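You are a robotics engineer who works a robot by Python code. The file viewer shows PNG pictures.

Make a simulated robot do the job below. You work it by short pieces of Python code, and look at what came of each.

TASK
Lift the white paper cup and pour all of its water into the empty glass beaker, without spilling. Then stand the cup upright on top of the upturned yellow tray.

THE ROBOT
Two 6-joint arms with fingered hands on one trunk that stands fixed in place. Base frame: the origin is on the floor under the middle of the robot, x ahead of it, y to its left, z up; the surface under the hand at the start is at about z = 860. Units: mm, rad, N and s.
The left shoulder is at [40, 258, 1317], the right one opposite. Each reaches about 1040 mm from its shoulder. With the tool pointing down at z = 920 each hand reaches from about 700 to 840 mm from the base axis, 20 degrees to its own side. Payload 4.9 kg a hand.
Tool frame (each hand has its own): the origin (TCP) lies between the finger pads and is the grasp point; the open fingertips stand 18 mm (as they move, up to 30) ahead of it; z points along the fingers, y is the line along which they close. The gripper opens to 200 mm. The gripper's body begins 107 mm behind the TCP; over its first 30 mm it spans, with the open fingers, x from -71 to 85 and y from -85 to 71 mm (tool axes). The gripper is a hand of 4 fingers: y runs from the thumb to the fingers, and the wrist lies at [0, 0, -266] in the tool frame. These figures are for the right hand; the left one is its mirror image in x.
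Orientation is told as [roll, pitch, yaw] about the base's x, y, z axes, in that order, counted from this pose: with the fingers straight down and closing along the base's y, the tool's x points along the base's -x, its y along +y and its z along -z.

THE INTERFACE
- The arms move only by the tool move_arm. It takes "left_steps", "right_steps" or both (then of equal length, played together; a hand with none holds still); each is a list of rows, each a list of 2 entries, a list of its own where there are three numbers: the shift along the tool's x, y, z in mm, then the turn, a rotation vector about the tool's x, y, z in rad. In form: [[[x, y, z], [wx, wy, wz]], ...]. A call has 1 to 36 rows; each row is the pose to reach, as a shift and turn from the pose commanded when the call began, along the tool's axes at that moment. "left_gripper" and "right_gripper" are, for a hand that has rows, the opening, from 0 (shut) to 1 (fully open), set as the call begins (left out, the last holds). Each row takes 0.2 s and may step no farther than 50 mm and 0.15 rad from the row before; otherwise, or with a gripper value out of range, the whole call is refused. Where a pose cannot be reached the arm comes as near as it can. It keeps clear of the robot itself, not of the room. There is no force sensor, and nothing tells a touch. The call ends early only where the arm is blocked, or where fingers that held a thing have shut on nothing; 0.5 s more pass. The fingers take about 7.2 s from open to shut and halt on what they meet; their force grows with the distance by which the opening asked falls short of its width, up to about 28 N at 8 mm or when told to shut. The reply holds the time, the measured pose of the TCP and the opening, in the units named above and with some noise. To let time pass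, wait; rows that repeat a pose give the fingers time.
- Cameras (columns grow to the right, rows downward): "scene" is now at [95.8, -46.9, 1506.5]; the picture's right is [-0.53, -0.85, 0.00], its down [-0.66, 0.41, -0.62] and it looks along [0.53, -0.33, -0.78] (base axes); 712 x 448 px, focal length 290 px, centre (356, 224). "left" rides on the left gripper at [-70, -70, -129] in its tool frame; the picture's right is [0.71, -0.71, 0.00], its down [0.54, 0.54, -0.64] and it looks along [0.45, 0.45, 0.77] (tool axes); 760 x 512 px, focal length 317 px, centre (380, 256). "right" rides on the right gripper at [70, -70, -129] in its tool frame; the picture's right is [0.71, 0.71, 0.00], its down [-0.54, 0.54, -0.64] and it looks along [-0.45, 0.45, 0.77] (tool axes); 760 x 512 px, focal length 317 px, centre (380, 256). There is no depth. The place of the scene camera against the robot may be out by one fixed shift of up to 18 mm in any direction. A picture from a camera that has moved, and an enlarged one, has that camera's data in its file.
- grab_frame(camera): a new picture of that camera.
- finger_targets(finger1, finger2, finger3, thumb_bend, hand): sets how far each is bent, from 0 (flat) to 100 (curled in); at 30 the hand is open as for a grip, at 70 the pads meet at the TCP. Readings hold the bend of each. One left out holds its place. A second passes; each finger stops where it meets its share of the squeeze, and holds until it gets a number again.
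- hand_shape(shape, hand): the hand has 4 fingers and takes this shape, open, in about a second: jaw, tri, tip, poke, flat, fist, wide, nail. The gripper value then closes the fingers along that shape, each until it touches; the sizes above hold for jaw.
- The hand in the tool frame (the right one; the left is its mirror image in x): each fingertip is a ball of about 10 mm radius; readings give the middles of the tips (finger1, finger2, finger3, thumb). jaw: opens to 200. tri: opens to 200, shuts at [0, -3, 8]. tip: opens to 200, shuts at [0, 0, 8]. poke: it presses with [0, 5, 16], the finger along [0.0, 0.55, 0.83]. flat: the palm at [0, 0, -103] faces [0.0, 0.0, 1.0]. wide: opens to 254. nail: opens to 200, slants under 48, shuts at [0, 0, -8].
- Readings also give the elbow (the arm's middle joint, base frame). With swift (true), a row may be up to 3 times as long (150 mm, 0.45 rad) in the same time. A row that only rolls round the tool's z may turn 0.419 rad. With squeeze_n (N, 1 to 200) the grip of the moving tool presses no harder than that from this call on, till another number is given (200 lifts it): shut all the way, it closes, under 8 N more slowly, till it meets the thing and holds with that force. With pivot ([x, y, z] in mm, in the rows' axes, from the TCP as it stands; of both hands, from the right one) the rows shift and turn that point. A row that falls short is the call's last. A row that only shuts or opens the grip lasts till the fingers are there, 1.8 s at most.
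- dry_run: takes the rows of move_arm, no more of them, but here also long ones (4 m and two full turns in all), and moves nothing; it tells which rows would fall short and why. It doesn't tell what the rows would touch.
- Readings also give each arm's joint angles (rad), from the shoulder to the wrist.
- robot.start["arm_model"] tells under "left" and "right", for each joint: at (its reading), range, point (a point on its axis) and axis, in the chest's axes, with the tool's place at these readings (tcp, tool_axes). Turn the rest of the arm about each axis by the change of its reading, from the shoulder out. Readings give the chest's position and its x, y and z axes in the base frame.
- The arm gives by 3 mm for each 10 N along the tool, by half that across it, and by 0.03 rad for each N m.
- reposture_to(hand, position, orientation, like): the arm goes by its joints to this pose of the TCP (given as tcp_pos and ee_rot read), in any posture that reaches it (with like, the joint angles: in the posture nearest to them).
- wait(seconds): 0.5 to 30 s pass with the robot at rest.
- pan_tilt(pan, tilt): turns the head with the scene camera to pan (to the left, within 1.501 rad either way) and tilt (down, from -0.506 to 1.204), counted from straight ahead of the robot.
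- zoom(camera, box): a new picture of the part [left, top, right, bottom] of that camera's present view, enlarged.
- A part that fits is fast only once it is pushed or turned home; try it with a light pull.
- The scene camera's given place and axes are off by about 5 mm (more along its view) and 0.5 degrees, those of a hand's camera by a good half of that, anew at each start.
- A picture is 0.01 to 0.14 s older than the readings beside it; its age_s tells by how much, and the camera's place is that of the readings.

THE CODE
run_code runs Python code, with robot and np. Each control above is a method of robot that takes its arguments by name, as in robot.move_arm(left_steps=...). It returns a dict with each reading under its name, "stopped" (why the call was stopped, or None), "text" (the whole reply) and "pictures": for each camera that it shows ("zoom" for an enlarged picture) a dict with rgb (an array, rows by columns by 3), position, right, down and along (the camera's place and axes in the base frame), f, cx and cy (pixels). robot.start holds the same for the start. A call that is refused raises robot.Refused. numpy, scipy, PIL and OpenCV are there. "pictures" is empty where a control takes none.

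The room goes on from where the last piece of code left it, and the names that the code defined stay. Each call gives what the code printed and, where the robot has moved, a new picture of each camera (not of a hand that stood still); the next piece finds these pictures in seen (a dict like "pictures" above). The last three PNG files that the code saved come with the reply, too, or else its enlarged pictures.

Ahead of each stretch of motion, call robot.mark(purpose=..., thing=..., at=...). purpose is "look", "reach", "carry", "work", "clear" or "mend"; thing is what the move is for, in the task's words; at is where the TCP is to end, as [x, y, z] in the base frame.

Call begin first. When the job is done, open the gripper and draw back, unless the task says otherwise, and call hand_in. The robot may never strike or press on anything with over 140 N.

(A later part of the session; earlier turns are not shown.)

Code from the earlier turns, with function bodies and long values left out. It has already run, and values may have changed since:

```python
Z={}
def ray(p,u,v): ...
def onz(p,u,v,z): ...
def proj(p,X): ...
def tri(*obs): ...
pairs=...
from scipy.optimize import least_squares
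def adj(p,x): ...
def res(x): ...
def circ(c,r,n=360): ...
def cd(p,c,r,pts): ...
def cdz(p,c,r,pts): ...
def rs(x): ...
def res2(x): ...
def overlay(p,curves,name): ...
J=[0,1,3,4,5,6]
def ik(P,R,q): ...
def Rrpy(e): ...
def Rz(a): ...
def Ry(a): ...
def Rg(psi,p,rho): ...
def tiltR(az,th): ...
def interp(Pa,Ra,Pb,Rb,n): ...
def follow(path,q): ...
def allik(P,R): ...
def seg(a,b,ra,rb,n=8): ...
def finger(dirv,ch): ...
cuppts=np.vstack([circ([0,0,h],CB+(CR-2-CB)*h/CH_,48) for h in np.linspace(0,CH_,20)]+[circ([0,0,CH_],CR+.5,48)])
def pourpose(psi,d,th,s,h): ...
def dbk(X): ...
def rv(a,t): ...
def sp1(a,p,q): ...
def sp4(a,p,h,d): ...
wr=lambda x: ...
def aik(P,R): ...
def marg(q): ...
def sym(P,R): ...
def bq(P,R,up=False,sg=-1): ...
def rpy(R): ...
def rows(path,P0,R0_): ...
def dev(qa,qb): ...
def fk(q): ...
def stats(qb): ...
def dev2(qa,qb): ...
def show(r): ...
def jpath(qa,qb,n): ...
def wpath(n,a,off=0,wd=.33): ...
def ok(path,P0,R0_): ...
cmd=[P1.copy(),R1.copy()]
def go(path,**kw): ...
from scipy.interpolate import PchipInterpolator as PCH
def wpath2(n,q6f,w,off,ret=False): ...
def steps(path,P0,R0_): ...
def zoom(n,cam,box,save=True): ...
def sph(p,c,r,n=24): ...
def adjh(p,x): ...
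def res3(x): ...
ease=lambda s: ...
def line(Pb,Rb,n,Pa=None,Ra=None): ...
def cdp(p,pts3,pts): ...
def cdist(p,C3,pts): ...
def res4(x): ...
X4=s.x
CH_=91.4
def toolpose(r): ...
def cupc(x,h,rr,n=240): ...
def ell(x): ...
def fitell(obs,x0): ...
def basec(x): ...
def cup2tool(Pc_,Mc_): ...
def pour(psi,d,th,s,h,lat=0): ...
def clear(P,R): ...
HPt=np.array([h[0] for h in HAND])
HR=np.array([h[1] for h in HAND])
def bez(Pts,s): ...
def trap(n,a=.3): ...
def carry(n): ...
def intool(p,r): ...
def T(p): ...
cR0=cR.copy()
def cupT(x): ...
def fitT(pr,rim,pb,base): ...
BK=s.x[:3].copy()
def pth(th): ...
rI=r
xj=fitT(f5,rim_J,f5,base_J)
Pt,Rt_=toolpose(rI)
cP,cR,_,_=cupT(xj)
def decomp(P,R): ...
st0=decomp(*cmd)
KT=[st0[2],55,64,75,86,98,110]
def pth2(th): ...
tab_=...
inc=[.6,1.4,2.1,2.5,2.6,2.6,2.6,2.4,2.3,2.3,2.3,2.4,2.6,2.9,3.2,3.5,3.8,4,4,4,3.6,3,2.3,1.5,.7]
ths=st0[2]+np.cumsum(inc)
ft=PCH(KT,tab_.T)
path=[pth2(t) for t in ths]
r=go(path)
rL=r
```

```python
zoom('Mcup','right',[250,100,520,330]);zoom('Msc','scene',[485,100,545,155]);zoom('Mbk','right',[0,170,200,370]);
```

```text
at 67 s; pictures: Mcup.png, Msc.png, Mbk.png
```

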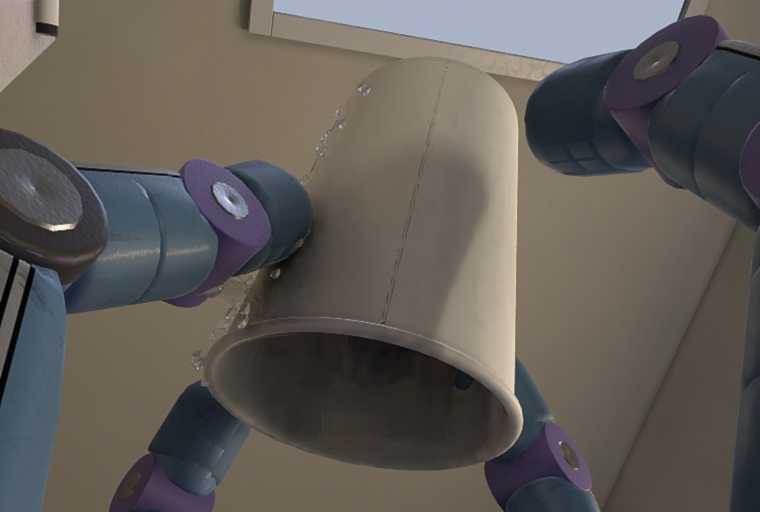

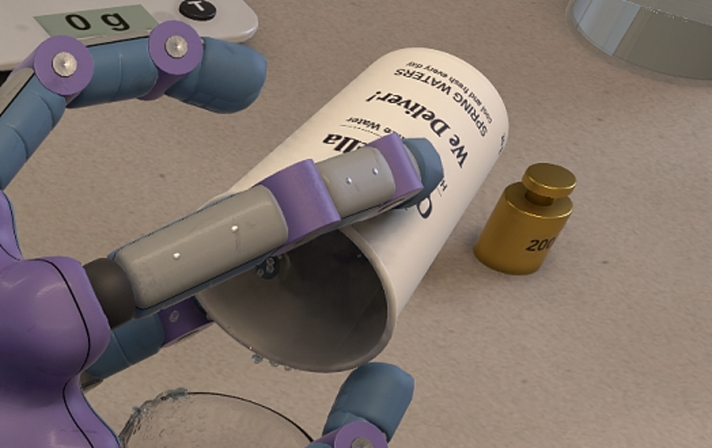

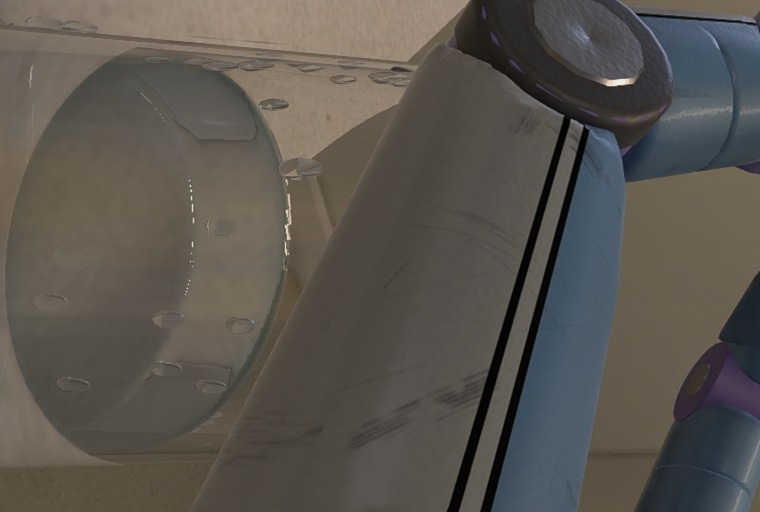

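```python
rim_M=[(207,369),(218,344),(255,327),(310,322),(370,327),(430,344),(480,371),(510,400),(517,425),(500,452),(460,466),(410,469),(350,461),(290,443),(240,413)]
base_M=[(375,72),(400,60),(430,57),(465,63),(495,82),(513,105)]
rim_Ms=[(215,322),(250,350),(290,366),(330,371),(370,361),(391,330),(388,290),(370,255),(352,232)]
base_Ms=[(385,54),(415,47),(450,53),(480,73),(500,102)]
ps=adj(Z['Msc'],X4[:6]);Pt,Rt_=toolpose(rL)
xm=fitT(Z['Mcup'],rim_M,Z['Mcup'],base_M)
def f(x):
    C,M,a,b=cupT(x[:7]);w=lambda A:Pt+A@Rt_.T+x[7:10]
    return np.r_[np.array(cdist(T(Z['Mcup']),a,rim_M)+cdist(T(Z['Mcup']),b,base_M))/.3,np.array(cdist(ps,w(a),rim_Ms)+cdist(ps,w(b),base_Ms))/.5,x[7:10]/2]
s=least_squares(f,np.r_[xm,0,0,0],x_scale=[1,1,1,.01,.01,1,1,1,1,1]);xm2=s.x[:7];print(cR0.T@xm2[:3],np.degrees(xm2[3:5]),s.x[5:],np.std(s.fun))
pw=adjh(Z['Mbk'],X4[6:12]);wl=[(6,265),(25,170),(70,100),(130,62),(230,80),(275,150),(288,240),(270,330),(220,410),(60,430),(20,360)]
s=least_squares(lambda x:cdist(pw,circ(x[:3],32.3),wl),np.r_[BK[:2],897]);print('water surface',s.x,np.pi*32.3**2*(s.x[2]-863)/1e3)
pt=adj(Z['tray'],X4[:6]);cor=np.array([onz(pt,u,v,906.5) for u,v in[(190,95),(460,75),(503,265),(203,298)]]);print(cor,cor.mean(0))
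for k in('spot1','spot3'):
    (p,u,v),(p2,u2,v2)=pairs[k];print(tri((adj(p,X4[:6]),u,v),(adjh(p2,X4[6:12]),u2,v2)))
cP,cR,_,_=cupT((xm+xm2)/2);st1=decomp(*cmd);print(np.round(st1,1))
for x in(870,890):
  for psi in(-40,-25,-10): print(x,psi,bq(*cup2tool(np.array([x,-355,906.5+CH_]),Rz(psi))),bq(*cup2tool(np.array([x,-355,906.5+CH_+60]),Rz(psi))))
```

```text
shift(cup axes) [ 3.49  1.13 -0.41] turn [ -2.55 -20.8 ] ab [38.73 34.67] rms 0.26
[ 4.4   1.64 -0.73] [ -3.26 -20.64] [38.91 35.44  4.62 -2.23 -2.36] 1.1878089530489324
water surface [ 454.43 -771.89  893.2 ] 98.99332974304752
[[1066.1  -321.86  906.5 ]
 [ 977.48 -526.27  906.5 ]
 [ 745.5  -428.24  906.5 ]
 [ 824.   -230.12  906.5 ]] [ 903.27 -376.62  906.5 ]
(array([ 970.11, -462.51,  905.89]), [np.float64(0.028511086284841343), np.float64(0.028511086284652692)])
(array([1002.77, -320.1 ,  907.03]), [np.float64(0.1037233002552788), np.float64(0.10372330025536805)])
[168.8 -64.8 108.1  -7.8  33.5  -0.1]
870 -40 [ 1.    0.06  0.    0.85  0.38 -1.77 -0.35] [ 1.06  0.06  0.    0.89  0.44 -1.91 -0.31]
870 -25 [ 0.96  0.11  0.    0.92  0.51 -1.75 -0.64] [ 1.03  0.11  0.    0.95  0.58 -1.89 -0.58]
870 -10 [ 0.96  0.16  0.    0.91  0.66 -1.74 -0.93] [ 1.03  0.16  0.    0.95  0.72 -1.87 -0.86]
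890 -40 [ 1.09  0.06  0.    0.68  0.32 -1.66 -0.38] [ 1.15  0.06  0.    0.73  0.38 -1.8  -0.35]
890 -25 [ 1.05  0.1   0.    0.76  0.46 -1.66 -0.68] [ 1.11  0.1   0.    0.8   0.52 -1.79 -0.63]
890 -10 [ 1.05  0.15  0.    0.75  0.6  -1.64 -0.98] [ 1.11  0.15  0.    0.8   0.66 -1.78 -0.92]
at 67 s; pictures: none, as the robot has not moved
```

```python
TR=np.array([880.,-368,906.5]);PSE=-38
Ca=cmd[0]+cmd[1]@cP;Ce=TR+[0,0,CH_+14]
def back(u):
    th=st1[2]*(1-np.sin(np.pi/2*np.clip(u/.66,0,1)))
    psi=st1[0]-360+(PSE-st1[0]+360)*float(PCH([0,.3,.6,1],[0,.14,.48,1])(u))
    C=bez([Ca,Ca+[30,0,70],[700,-720,1110],Ce+[-15,-40,70],Ce],float(PCH([0,.25,.6,1],[0,.1,.48,1])(u)))
    return cup2tool(C,tiltR(psi+st1[1],th)@Rz(psi))
U=np.linspace(0,1,301);fine=[back(u) for u in U];sp=steps(fine[1:],*fine[0]);L=np.r_[0,np.cumsum(np.hypot(sp[:,0]/48,sp[:,1]/.145))];print(L[-1])
path=[back(u) for u in np.interp(trap(36,.17)*L[-1],L,U)]
for (P,R),st in zip(path,steps(path,*cmd)):
    q=bq(P,R);print(P.round(),q[J],st,np.round(clear(P,R)),(P+(cP+(cuppts-[0,0,CH_])@cR.T)@R.T)[:,2].min().round(),(P+R@[70,-70,-129]).round())
print(robot.dry_run(right_steps=rows(path,*cmd))['text'])
```

```text
30.24019777711852
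[ 471. -786. 1026.] [ 0.17  0.58  1.36 -0.5  -2.    2.81] [0.08 0.01] [11. 30.] 987.0 [ 587. -681.  984.]
[ 471. -786. 1025.] [ 0.16  0.59  1.38 -0.45 -2.    2.78] [0.36 0.03] [11. 30.] 987.0 [ 587. -679.  986.]
[ 471. -786. 1025.] [ 0.15  0.61  1.43 -0.37 -2.02  2.74] [0.66 0.07] [11. 30.] 987.0 [ 586. -676.  991.]
[ 472. -785. 1024.] [ 0.14  0.65  1.49 -0.23 -2.05  2.68] [0.99 0.1 ] [12. 31.] 988.0 [ 584. -671.  998.]
[ 473. -784. 1024.] [ 0.13  0.7   1.56 -0.03 -2.1   2.63] [1.62 0.13] [15. 33.] 990.0 [ 582. -665. 1008.]
[ 475. -783. 1025.] [ 0.12  0.77  1.62  0.19 -2.17  2.6 ] [2.58 0.14] [19. 36.] 993.0 [ 580. -659. 1021.]
[ 478. -781. 1026.] [ 0.12  0.84  1.66  0.43 -2.23  2.57] [3.57 0.14] [25. 35.] 985.0 [ 578. -653. 1034.]
[ 481. -778. 1028.] [ 0.14  0.92  1.68  0.66 -2.27  2.55] [4.57 0.14] [30. 32.] 978.0 [ 576. -648. 1047.]
[ 485. -775. 1031.] [ 0.16  0.98  1.68  0.86 -2.3   2.5 ] [5.57 0.14] [35. 28.] 973.0 [ 575. -643. 1060.]
[ 490. -771. 1033.] [ 0.2   1.02  1.66  1.02 -2.32  2.43] [6.56 0.14] [39. 25.] 970.0 [ 575. -638. 1073.]
[ 495. -767. 1037.] [ 0.26  1.02  1.61  1.16 -2.37  2.34] [7.9  0.14] [46. 22.] 968.0 [ 575. -634. 1085.]
[ 504. -761. 1041.] [ 0.36  0.99  1.55  1.26 -2.45  2.25] [11.09  0.14] [55. 23.] 969.0 [ 579. -629. 1098.]
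[ 515. -754. 1046.] [ 0.46  0.94  1.48  1.33 -2.55  2.16] [14.42  0.14] [66. 28.] 971.0 [ 585. -622. 1110.]
[ 529. -745. 1052.] [ 0.56  0.88  1.4   1.37 -2.65  2.07] [17.27  0.13] [80. 38.] 975.0 [ 592. -612. 1121.]
[ 545. -735. 1057.] [ 0.66  0.81  1.33  1.38 -2.74  1.98] [19.81  0.13] [96. 53.] 980.0 [ 600. -600. 1130.]
[ 563. -722. 1061.] [ 0.74  0.75  1.25  1.37 -2.81  1.88] [22.05  0.13] [108.  71.] 984.0 [ 608. -586. 1137.]
[ 582. -708. 1065.] [ 0.82  0.68  1.18  1.31 -2.84  1.76] [24.04  0.12] [121.  93.] 988.0 [ 617. -570. 1143.]
[ 602. -693. 1068.] [ 0.89  0.62  1.12  1.22 -2.82  1.61] [25.79  0.12] [138. 116.] 991.0 [ 627. -553. 1148.]
[ 623. -675. 1070.] [ 0.94  0.56  1.06  1.1  -2.77  1.45] [27.32  0.12] [158. 141.] 994.0 [ 636. -535. 1151.]
[ 644. -656. 1071.] [ 0.98  0.5   1.01  0.98 -2.7   1.29] [28.67  0.11] [180. 168.] 996.0 [ 645. -516. 1153.]
[ 666. -636. 1071.] [ 1.02  0.45  0.97  0.87 -2.63  1.14] [29.85  0.11] [205. 196.] 996.0 [ 654. -496. 1153.]
[ 688. -614. 1070.] [ 1.04  0.4   0.94  0.78 -2.55  0.99] [30.85  0.11] [232. 226.] 996.0 [ 663. -477. 1153.]
[ 710. -591. 1069.] [ 1.05  0.36  0.93  0.69 -2.47  0.86] [31.53  0.11] [261. 257.] 994.0 [ 670. -457. 1152.]
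[ 731. -568. 1066.] [ 1.06  0.31  0.91  0.62 -2.4   0.74] [31.82  0.11] [290. 289.] 992.0 [ 677. -439. 1149.]
[ 751. -543. 1063.] [ 1.07  0.27  0.9   0.56 -2.32  0.62] [31.88  0.11] [321. 320.] 989.0 [ 684. -421. 1146.]
[ 771. -519. 1059.] [ 1.08  0.23  0.88  0.51 -2.25  0.5 ] [31.74  0.11] [346. 351.] 985.0 [ 691. -404. 1142.]
[ 789. -494. 1054.] [ 1.09  0.2   0.86  0.46 -2.17  0.39] [31.36  0.11] [367. 381.] 980.0 [ 698. -388. 1137.]
[ 807. -469. 1048.] [ 1.09  0.17  0.84  0.42 -2.1   0.27] [30.69  0.11] [386. 411.] 974.0 [ 704. -374. 1131.]
[ 823. -445. 1041.] [ 1.1   0.14  0.82  0.39 -2.02  0.16] [29.65  0.11] [405. 439.] 967.0 [ 710. -363. 1124.]
[ 837. -423. 1033.] [ 1.1   0.11  0.8   0.37 -1.95  0.04] [28.12  0.12] [423. 463.] 958.0 [ 716. -353. 1115.]
[ 849. -402. 1023.] [ 1.09  0.09  0.79  0.36 -1.88 -0.09] [25.46  0.12] [438. 485.] 949.0 [ 721. -348. 1106.]
[ 858. -387. 1014.] [ 1.08  0.08  0.78  0.36 -1.83 -0.2 ] [20.25  0.11] [449. 501.] 939.0 [ 724. -347. 1096.]
[ 864. -377. 1005.] [ 1.07  0.08  0.78  0.37 -1.79 -0.3 ] [13.96  0.09] [456. 511.] 931.0 [ 726. -349. 1088.]
[ 866. -373.  999.] [ 1.06  0.08  0.79  0.38 -1.76 -0.37] [8.26 0.06] [455. 516.] 924.0 [ 727. -353. 1082.]
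[ 867. -371.  995.] [ 1.05  0.08  0.79  0.39 -1.75 -0.41] [3.81 0.03] [452. 518.] 921.0 [ 728. -356. 1078.]
[ 867. -370.  995.] [ 1.05  0.08  0.79  0.39 -1.75 -0.41] [0.74 0.01] [452. 518.] 920.0 [ 728. -356. 1078.]
every row is in reach
right fingertips at the last pose, as now bent (base frame): [[829.0, -336.0, 963.0], [901.0, -336.0, 986.0], [909.0, -406.0, 1011.0], [851.0, -395.0, 986.0]]
at 67 s; pictures: scene
```

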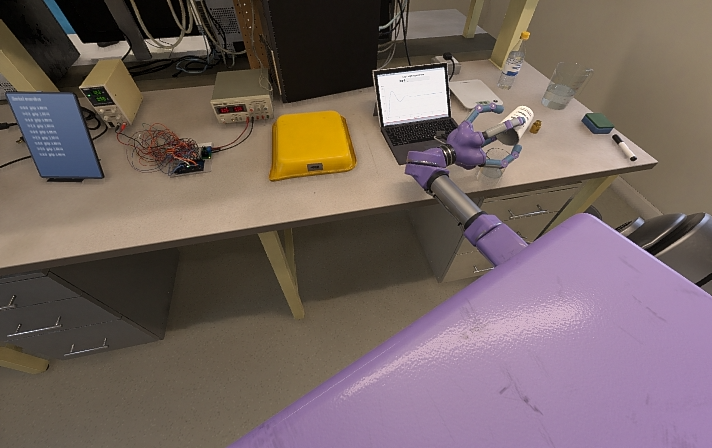

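```python
def mk(a,b,e):
    def back(u):
        th=st1[2]*(1-np.sin(np.pi/2*np.clip(u/e,0,1)))
        psi=st1[0]-360+(PSE-st1[0]+360)*float(PCH([0,.3,.6,1],[0,a,b,1])(u))
        C=bez([Ca,Ca+[30,0,70],[700,-720,1110],Ce+[-15,-40,70],Ce],float(PCH([0,.25,.6,1],[0,.1,.48,1])(u)))
        return cup2tool(C,tiltR(psi+st1[1],th)@Rz(psi))
    fine=[back(u) for u in U];sp=steps(fine[1:],*fine[0]);L=np.r_[0,np.cumsum(np.hypot(sp[:,0]/48,sp[:,1]/.145))]
    return [back(u) for u in np.interp(trap(36,.17)*L[-1],L,U)]
good=None
for a,b,e in[(.16,.54,.74),(.18,.56,.74),(.16,.54,.8),(.14,.52,.8)]:
    path=mk(a,b,e);Q=np.array([bq(P,R) for P,R in path]);c=min(min(clear(P,R)) for P,R in path);sm=steps(path,*cmd).max(0)
    print(a,b,e,Q[:,1].max(),Q[:,5].min(),c,sm)
    if Q[:,1].max()<1.2 and Q[:,5].min()>-2.62 and c>9 and sm[1]<.148 and ok(path,*cmd)=='Y': good=path;break
if good:
    robot.mark(purpose="carry",thing="white paper cup",at=(good[-1][0]-[0,0,14]).tolist())
    r=go(good);show(r);rN=r
    zoom('Ncup','right',[250,100,520,330]);zoom('Nsc','scene',[270,90,360,170]);zoom('Nbk','scene',[440,135,540,205]);
```

```text
0.16 0.54 0.74 1.098399148668709 -2.633368202985061 10.825370524840306 [32.35  0.14]
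0.18 0.56 0.74 1.1666847974168455 -2.604997076357622 10.831905119703283 [32.8   0.14]
t 74.7 stopped None err [ 1.01 -0.66  0.97] [ 5.  1. -2.] q [1.056, 0.086, 0.0, 0.785, 0.4, -1.745, -0.41]
{'stopped': None, 'time': 74.7, 'right_tcp_pos': [868.2, -371.1, 995.8], 'right_ee_rot': [0.087, -0.422, -0.719], 'right_opening': 52.1, 'right_shape': 'fingers', 'right_bend': [50.0, 54.0, 51.0, 62.0], 'right_fingertips': [[60.5, -0.1, 7.4], [1.3, 46.3, 12.8], [-56.9, -0.5, 8.3], [0.8, -30.4, 7.7]], 'right_joint angles': [1.056, 0.086, 0.0, 0.785, 0.4, -1.745, -0.41], 'right_elbow': [380.8, -287.8, 1160.5], "right joints allow a turn about the tool's z of": [3.316, -2.443]}
at 75 s; pictures: scene, right, Ncup.png, Nsc.png, Nbk.png
```

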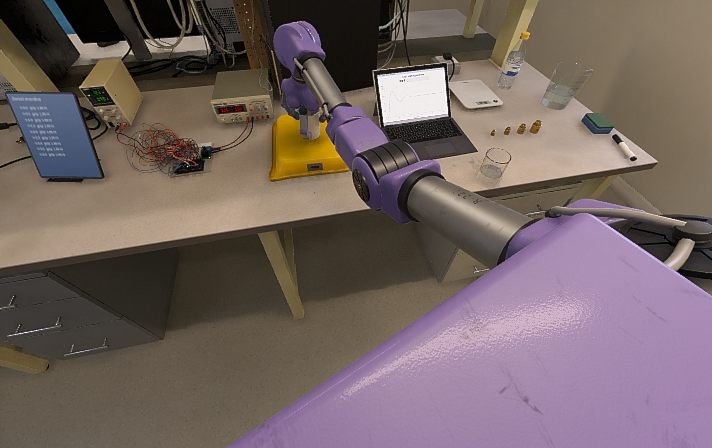

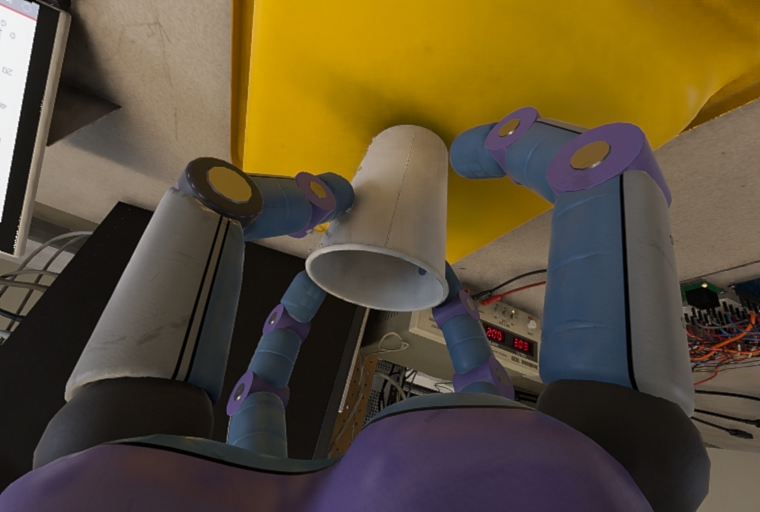

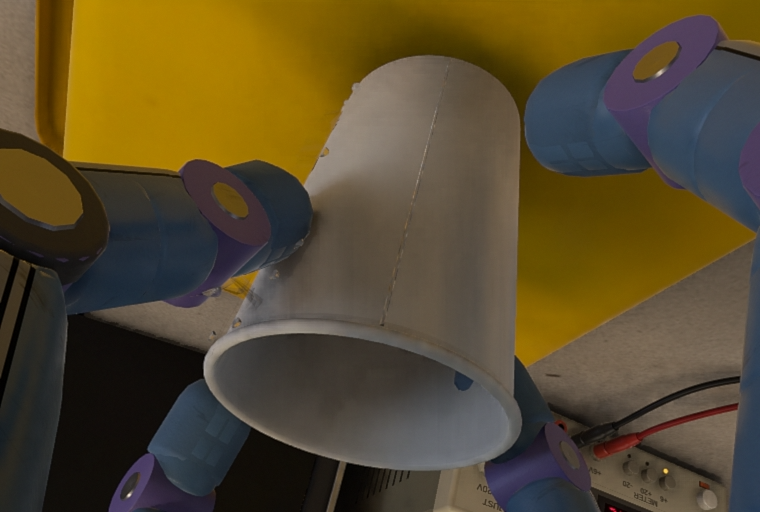

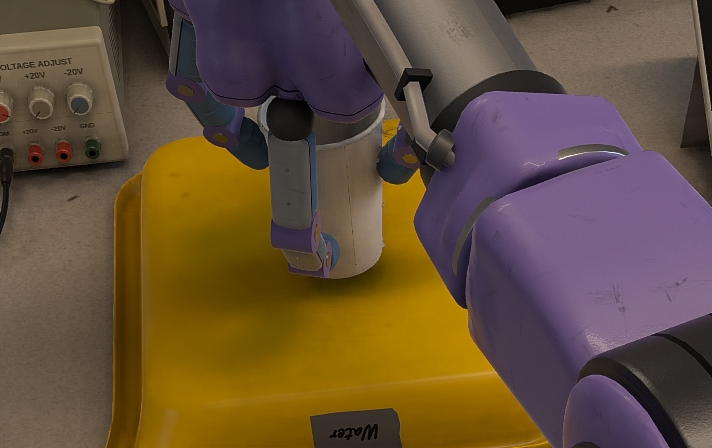

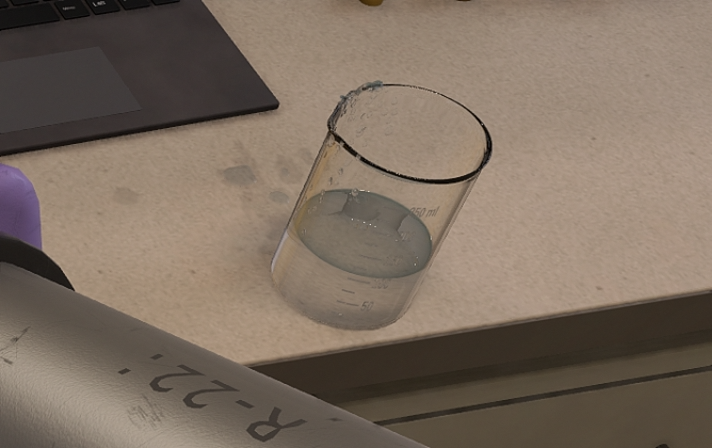

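```python
Pt,Rt_=toolpose(rN);ps=adj(Z['Nsc'],X4[:6]);C,M,a,b=cupT((xm+xm2)/2);w=lambda A:Pt+A@Rt_.T
overlay(ps,[w(a[::6]),w(b[::8])]+[sph(ps,t,10) for t in w(np.array(rN['right_fingertips']))],'o1.png')
overlay(T(Z['Ncup']),[a[::5],b[::6]],'o2.png');print(w(b)[:,2].min(),w(b)[:,2].max())
pn=adjh(Z['Ncup'],X4[6:12]);print('table mark',tri((pn,553,375),(adj(Z['tray'],X4[:6]),130,135.5),(adjh(Z['rtray'],X4[6:12]),398,463)))
# the tray top's left edge, seen by the hand camera and the scene camera
pt=adj(Z['tray'],X4[:6])
def plane(p,a,b):
    o,d1=ray(p,*a);_,d2=ray(p,*b);n=np.cross(d1,d2);n/=np.linalg.norm(n);return n,n@o
n1,c1=plane(pn,(535,360),(750,242));n2,c2=plane(adjh(Z['rtray'],X4[6:12]),(400,447),(590,305))
for x in(880,1000): print(np.linalg.solve([n1,n2,[1,0,0]],[c1,c2,x]))
```

```text
921.3242733849364 921.6190251514317
table mark (array([1109.94, -275.29,  860.7 ]), [np.float64(1.6756365634301764), np.float64(0.5343510033310096), np.float64(1.2798364933708806)])
[ 880.   1681.09 -960.77]
[1000.    468.36  167.35]
at 75 s; pictures: o1.png, o2.png
```

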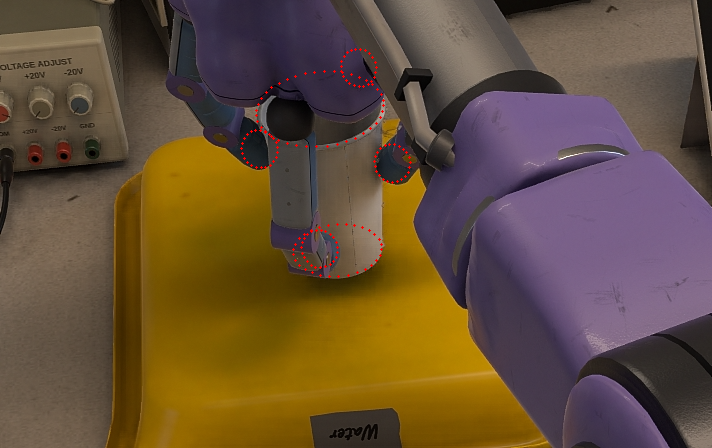

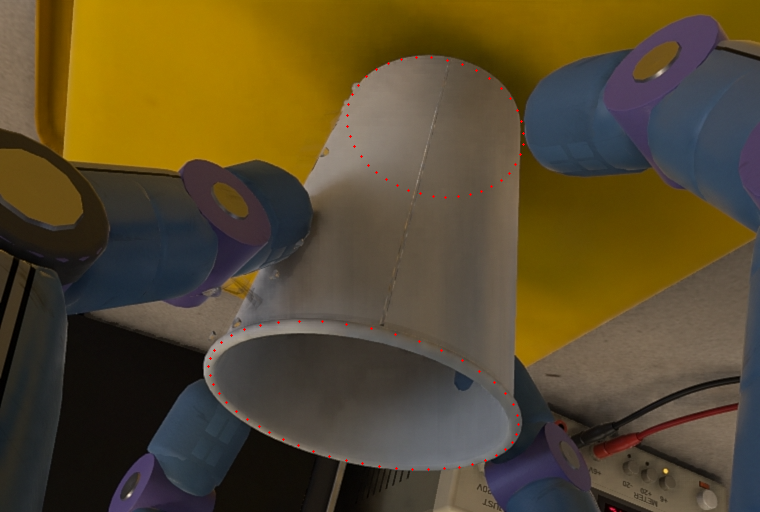

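```python
Pd=cmd[0]-[0,0,16.5]
robot.mark(purpose="carry",thing="white paper cup",at=Pd.tolist())
r=go(line(Pd,cmd[1],7));show(r);rO=r
zoom('Ocup','right',[250,100,520,330],False);zoom('Osc','scene',[280,100,345,155]);overlay(T(Z['Ocup']),[a[::5],b[::6]],'o2.png')
```

```text
t 76.3 stopped None err [0.91 2.04 0.37] [ 5.  1. -2.] q [1.042, 0.084, 0.0, 0.766, 0.379, -1.705, -0.421]
{'stopped': None, 'time': 76.3, 'right_tcp_pos': [868.1, -368.4, 978.7], 'right_ee_rot': [0.087, -0.422, -0.719], 'right_opening': 52.0, 'right_shape': 'fingers', 'right_bend': [50.0, 54.0, 51.0, 62.0], 'right_fingertips': [[60.5, -0.1, 7.4], [1.3, 46.3, 12.8], [-56.9, -0.5, 8.3], [0.3, -28.7, 8.0]], 'right_joint angles': [1.042, 0.084, 0.0, 0.766, 0.379, -1.705, -0.421], 'right_elbow': [376.3, -290.7, 1157.3], "right joints allow a turn about the tool's z of": [3.316, -2.443]}
at 76 s; pictures: scene, right, Osc.png, o2.png
```

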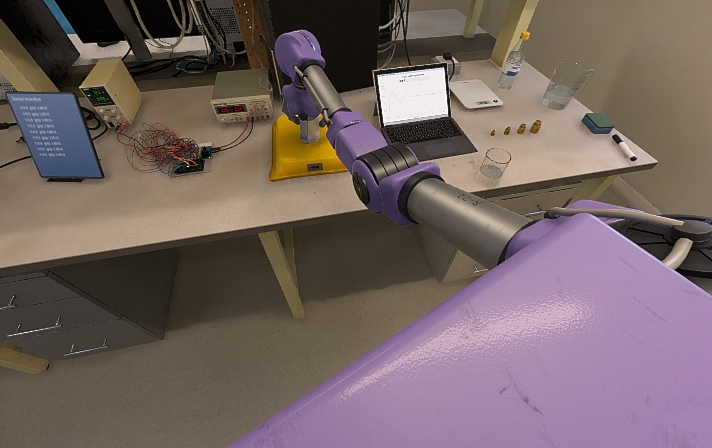

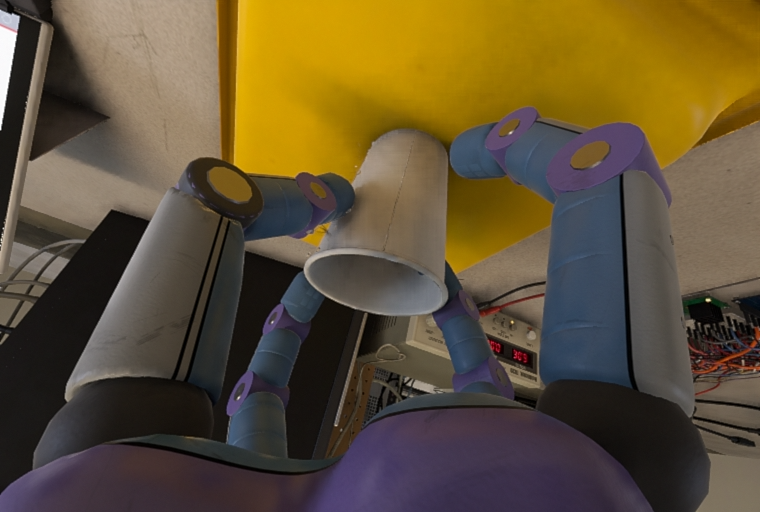

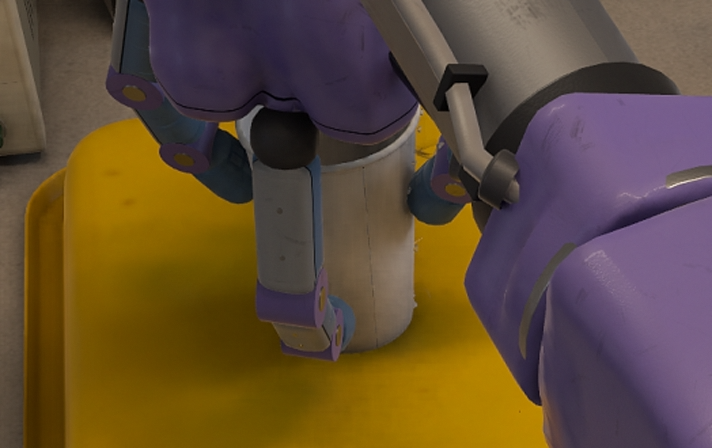

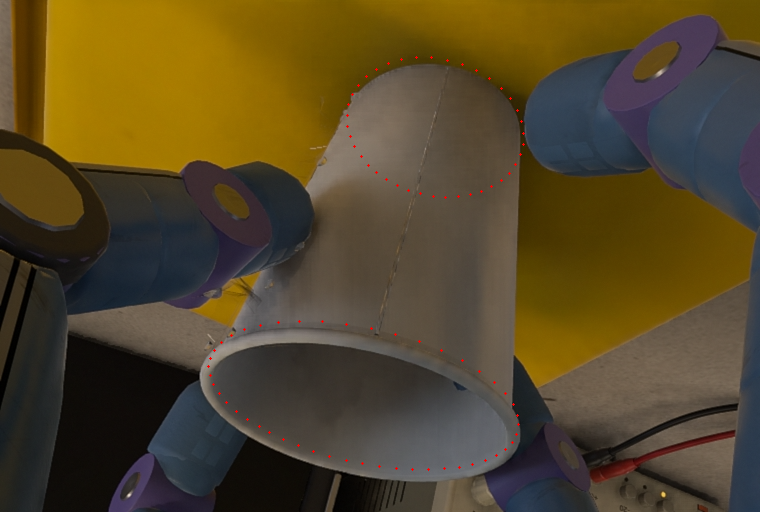

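```python
Pback=cmd[0]+Rz(PSE)@[-130,0,120]
robot.mark(purpose="clear",thing="white paper cup",at=Pback.tolist())
r=robot.finger_targets(hand="right",finger1=44,finger2=44,finger3=44,thumb_bend=49);show(r);rP=r
zoom('Pcup','right',[250,100,520,330]);zoom('Psc','scene',[280,100,345,155]);
```

```text
{'stopped': None, 'time': 77.6, 'right_tcp_pos': [868.2, -368.4, 978.7], 'right_ee_rot': [0.087, -0.422, -0.72], 'right_opening': 76.6, 'right_shape': 'fingers', 'right_bend': [44.0, 49.0, 44.0, 53.0], 'right_fingertips': [[74.8, 0.9, 7.9], [-0.6, 60.3, 11.6], [-74.4, -0.2, 9.4], [0.2, -52.1, 8.2]], 'right_joint angles': [1.042, 0.084, 0.0, 0.766, 0.38, -1.703, -0.421], 'right_elbow': [376.3, -290.7, 1157.3]}
at 78 s; pictures: scene, right, Pcup.png, Psc.png
```

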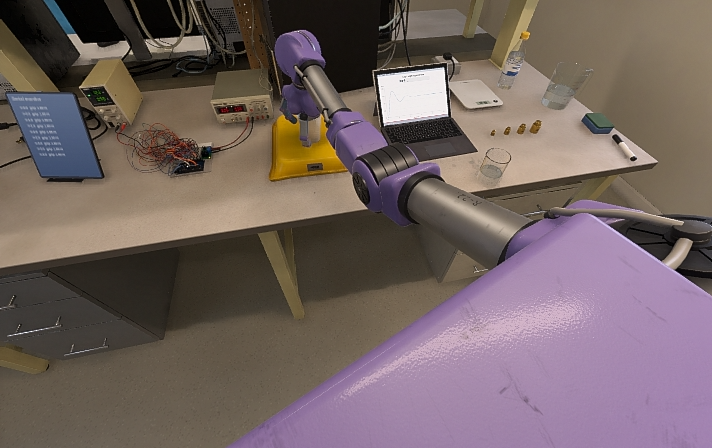

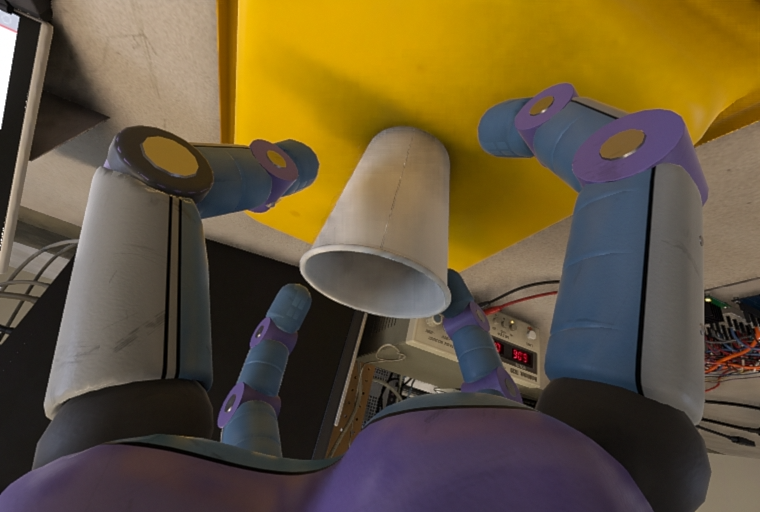

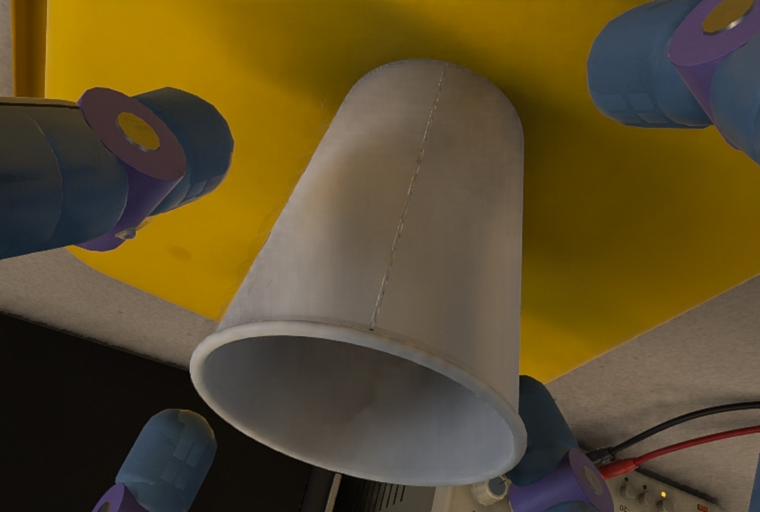

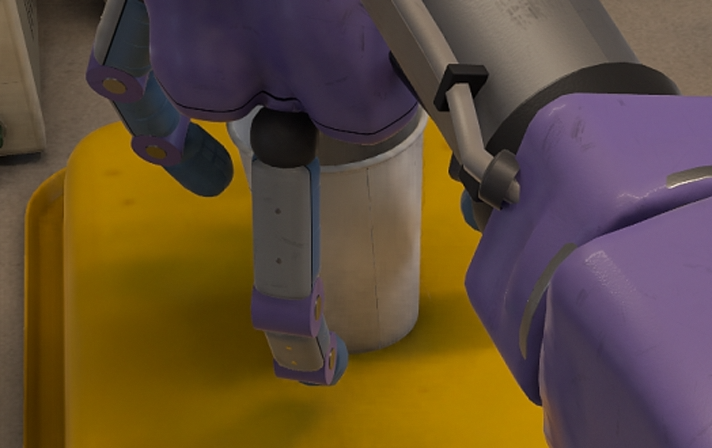

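```python
P0_,R_=cmd[0].copy(),cmd[1].copy()
Pback=P0_+Rz(PSE)@[-105,0,175]
ctrl=[P0_,P0_+R_@[0,14,-50],P0_+R_@[0,10,-130],Pback]
pa=[(bez(ctrl,s_),R_) for s_ in .33*ease(np.linspace(0,1,8)[1:])]
pb=[(bez(ctrl,s_),R_) for s_ in .33+.67*ease(np.linspace(0,1,17)[1:])]
Pt,Rt_=toolpose(rP);rimW=circ(Pt+Rt_@cP+[0,0,2],39.5)
print([np.round([np.linalg.norm(rimW-(P-P0_+Pt+Rt_@t),axis=1).min()-10 for t in np.array(rP['right_fingertips'])]).tolist() for P,R in pa])
if ok(pa+pb,*cmd)=='Y':
    robot.mark(purpose="clear",thing="white paper cup",at=Pback.tolist())
    r=go(pa);r=go(pb,right_gripper=1.0,squeeze_n=200);show(r)
    zoom('Qsc','scene',[265,90,365,185]);zoom('Qbk','scene',[450,135,530,195]);zoom('Qcup','right',[290,40,490,210]);
```

```text
[[55.0, 15.0, 14.0, 25.0], [51.0, 11.0, 14.0, 20.0], [47.0, 7.0, 17.0, 13.0], [45.0, 9.0, 25.0, 11.0], [45.0, 17.0, 35.0, 15.0], [48.0, 23.0, 43.0, 20.0], [49.0, 26.0, 46.0, 23.0]]
t 79.3 stopped None err [-1.36 -2.71  0.36] [-3.  3. -4.] q [1.016, 0.061, 0.0, 0.953, 0.461, -1.925, -0.328]
t 83.0 stopped None err [ 0.25 -0.    0.47] [-3.  3. -4.] q [1.016, -0.016, 0.0, 1.306, 0.749, -2.506, 0.002]
{'stopped': None, 'time': 83.0, 'right_tcp_pos': [784.7, -305.8, 1153.8], 'right_ee_rot': [0.079, -0.426, -0.717], 'right_opening': 198.7, 'right_shape': 'jaw', 'right_bend': [30.0, 30.0, 30.0, 29.0], 'right_fingertips': [[109.4, 0.4, 8.6], [-0.2, 109.8, 7.7], [-110.3, 0.2, 8.6], [-0.2, -109.2, 7.9]], 'right_joint angles': [1.016, -0.016, 0.0, 1.306, 0.749, -2.506, 0.002], 'right_elbow': [373.9, -249.3, 1149.6], "right joints allow a turn about the tool's z of": [2.967, -2.967]}
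at 83 s; pictures: scene, right, Qsc.png, Qbk.png, Qcup.png
```

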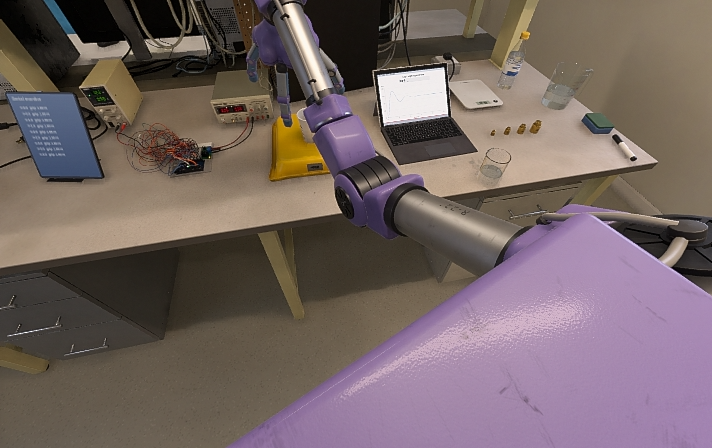

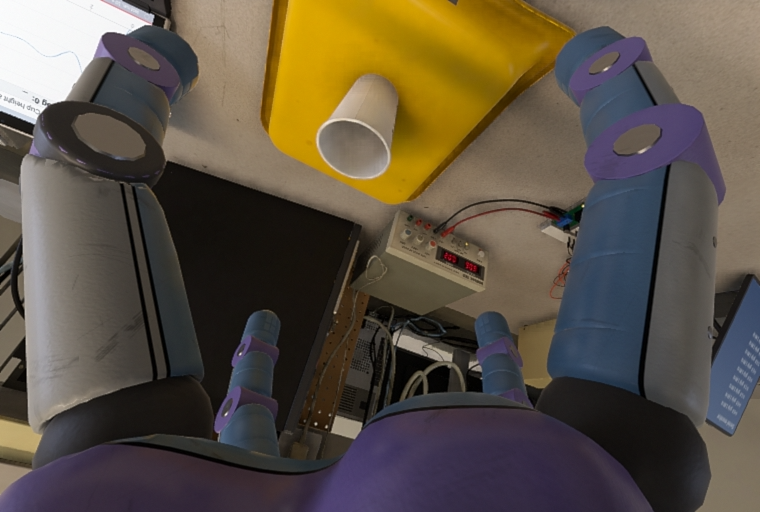

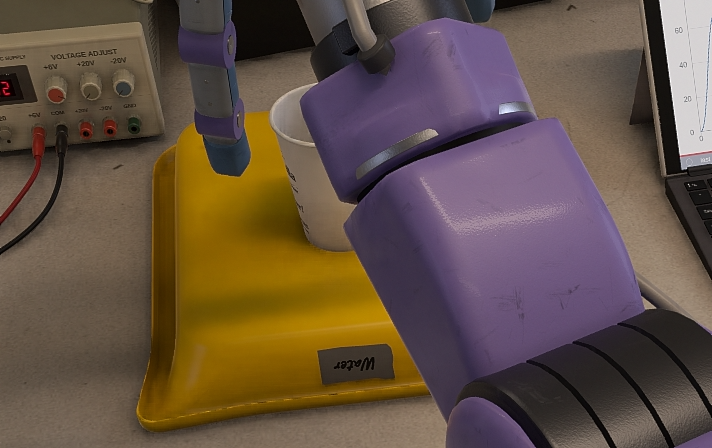

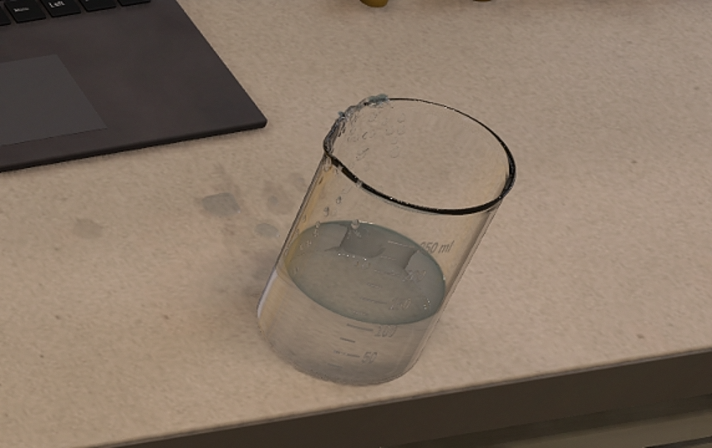

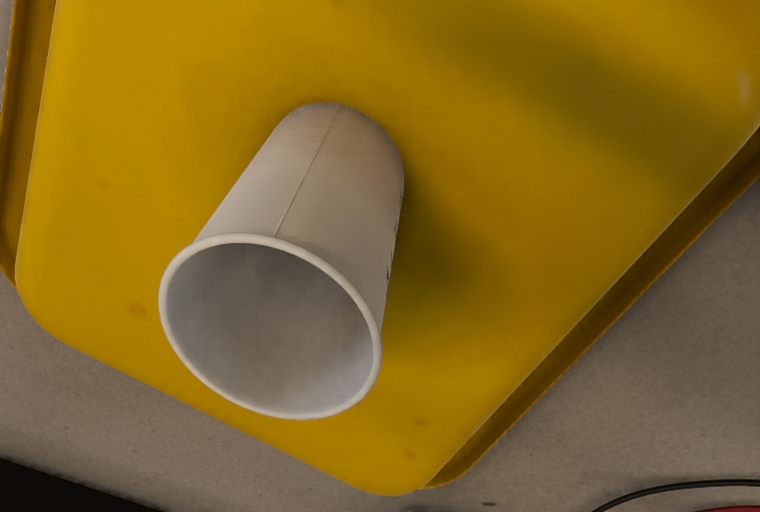

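Request:
hand_in()

```text
Handed in.
```

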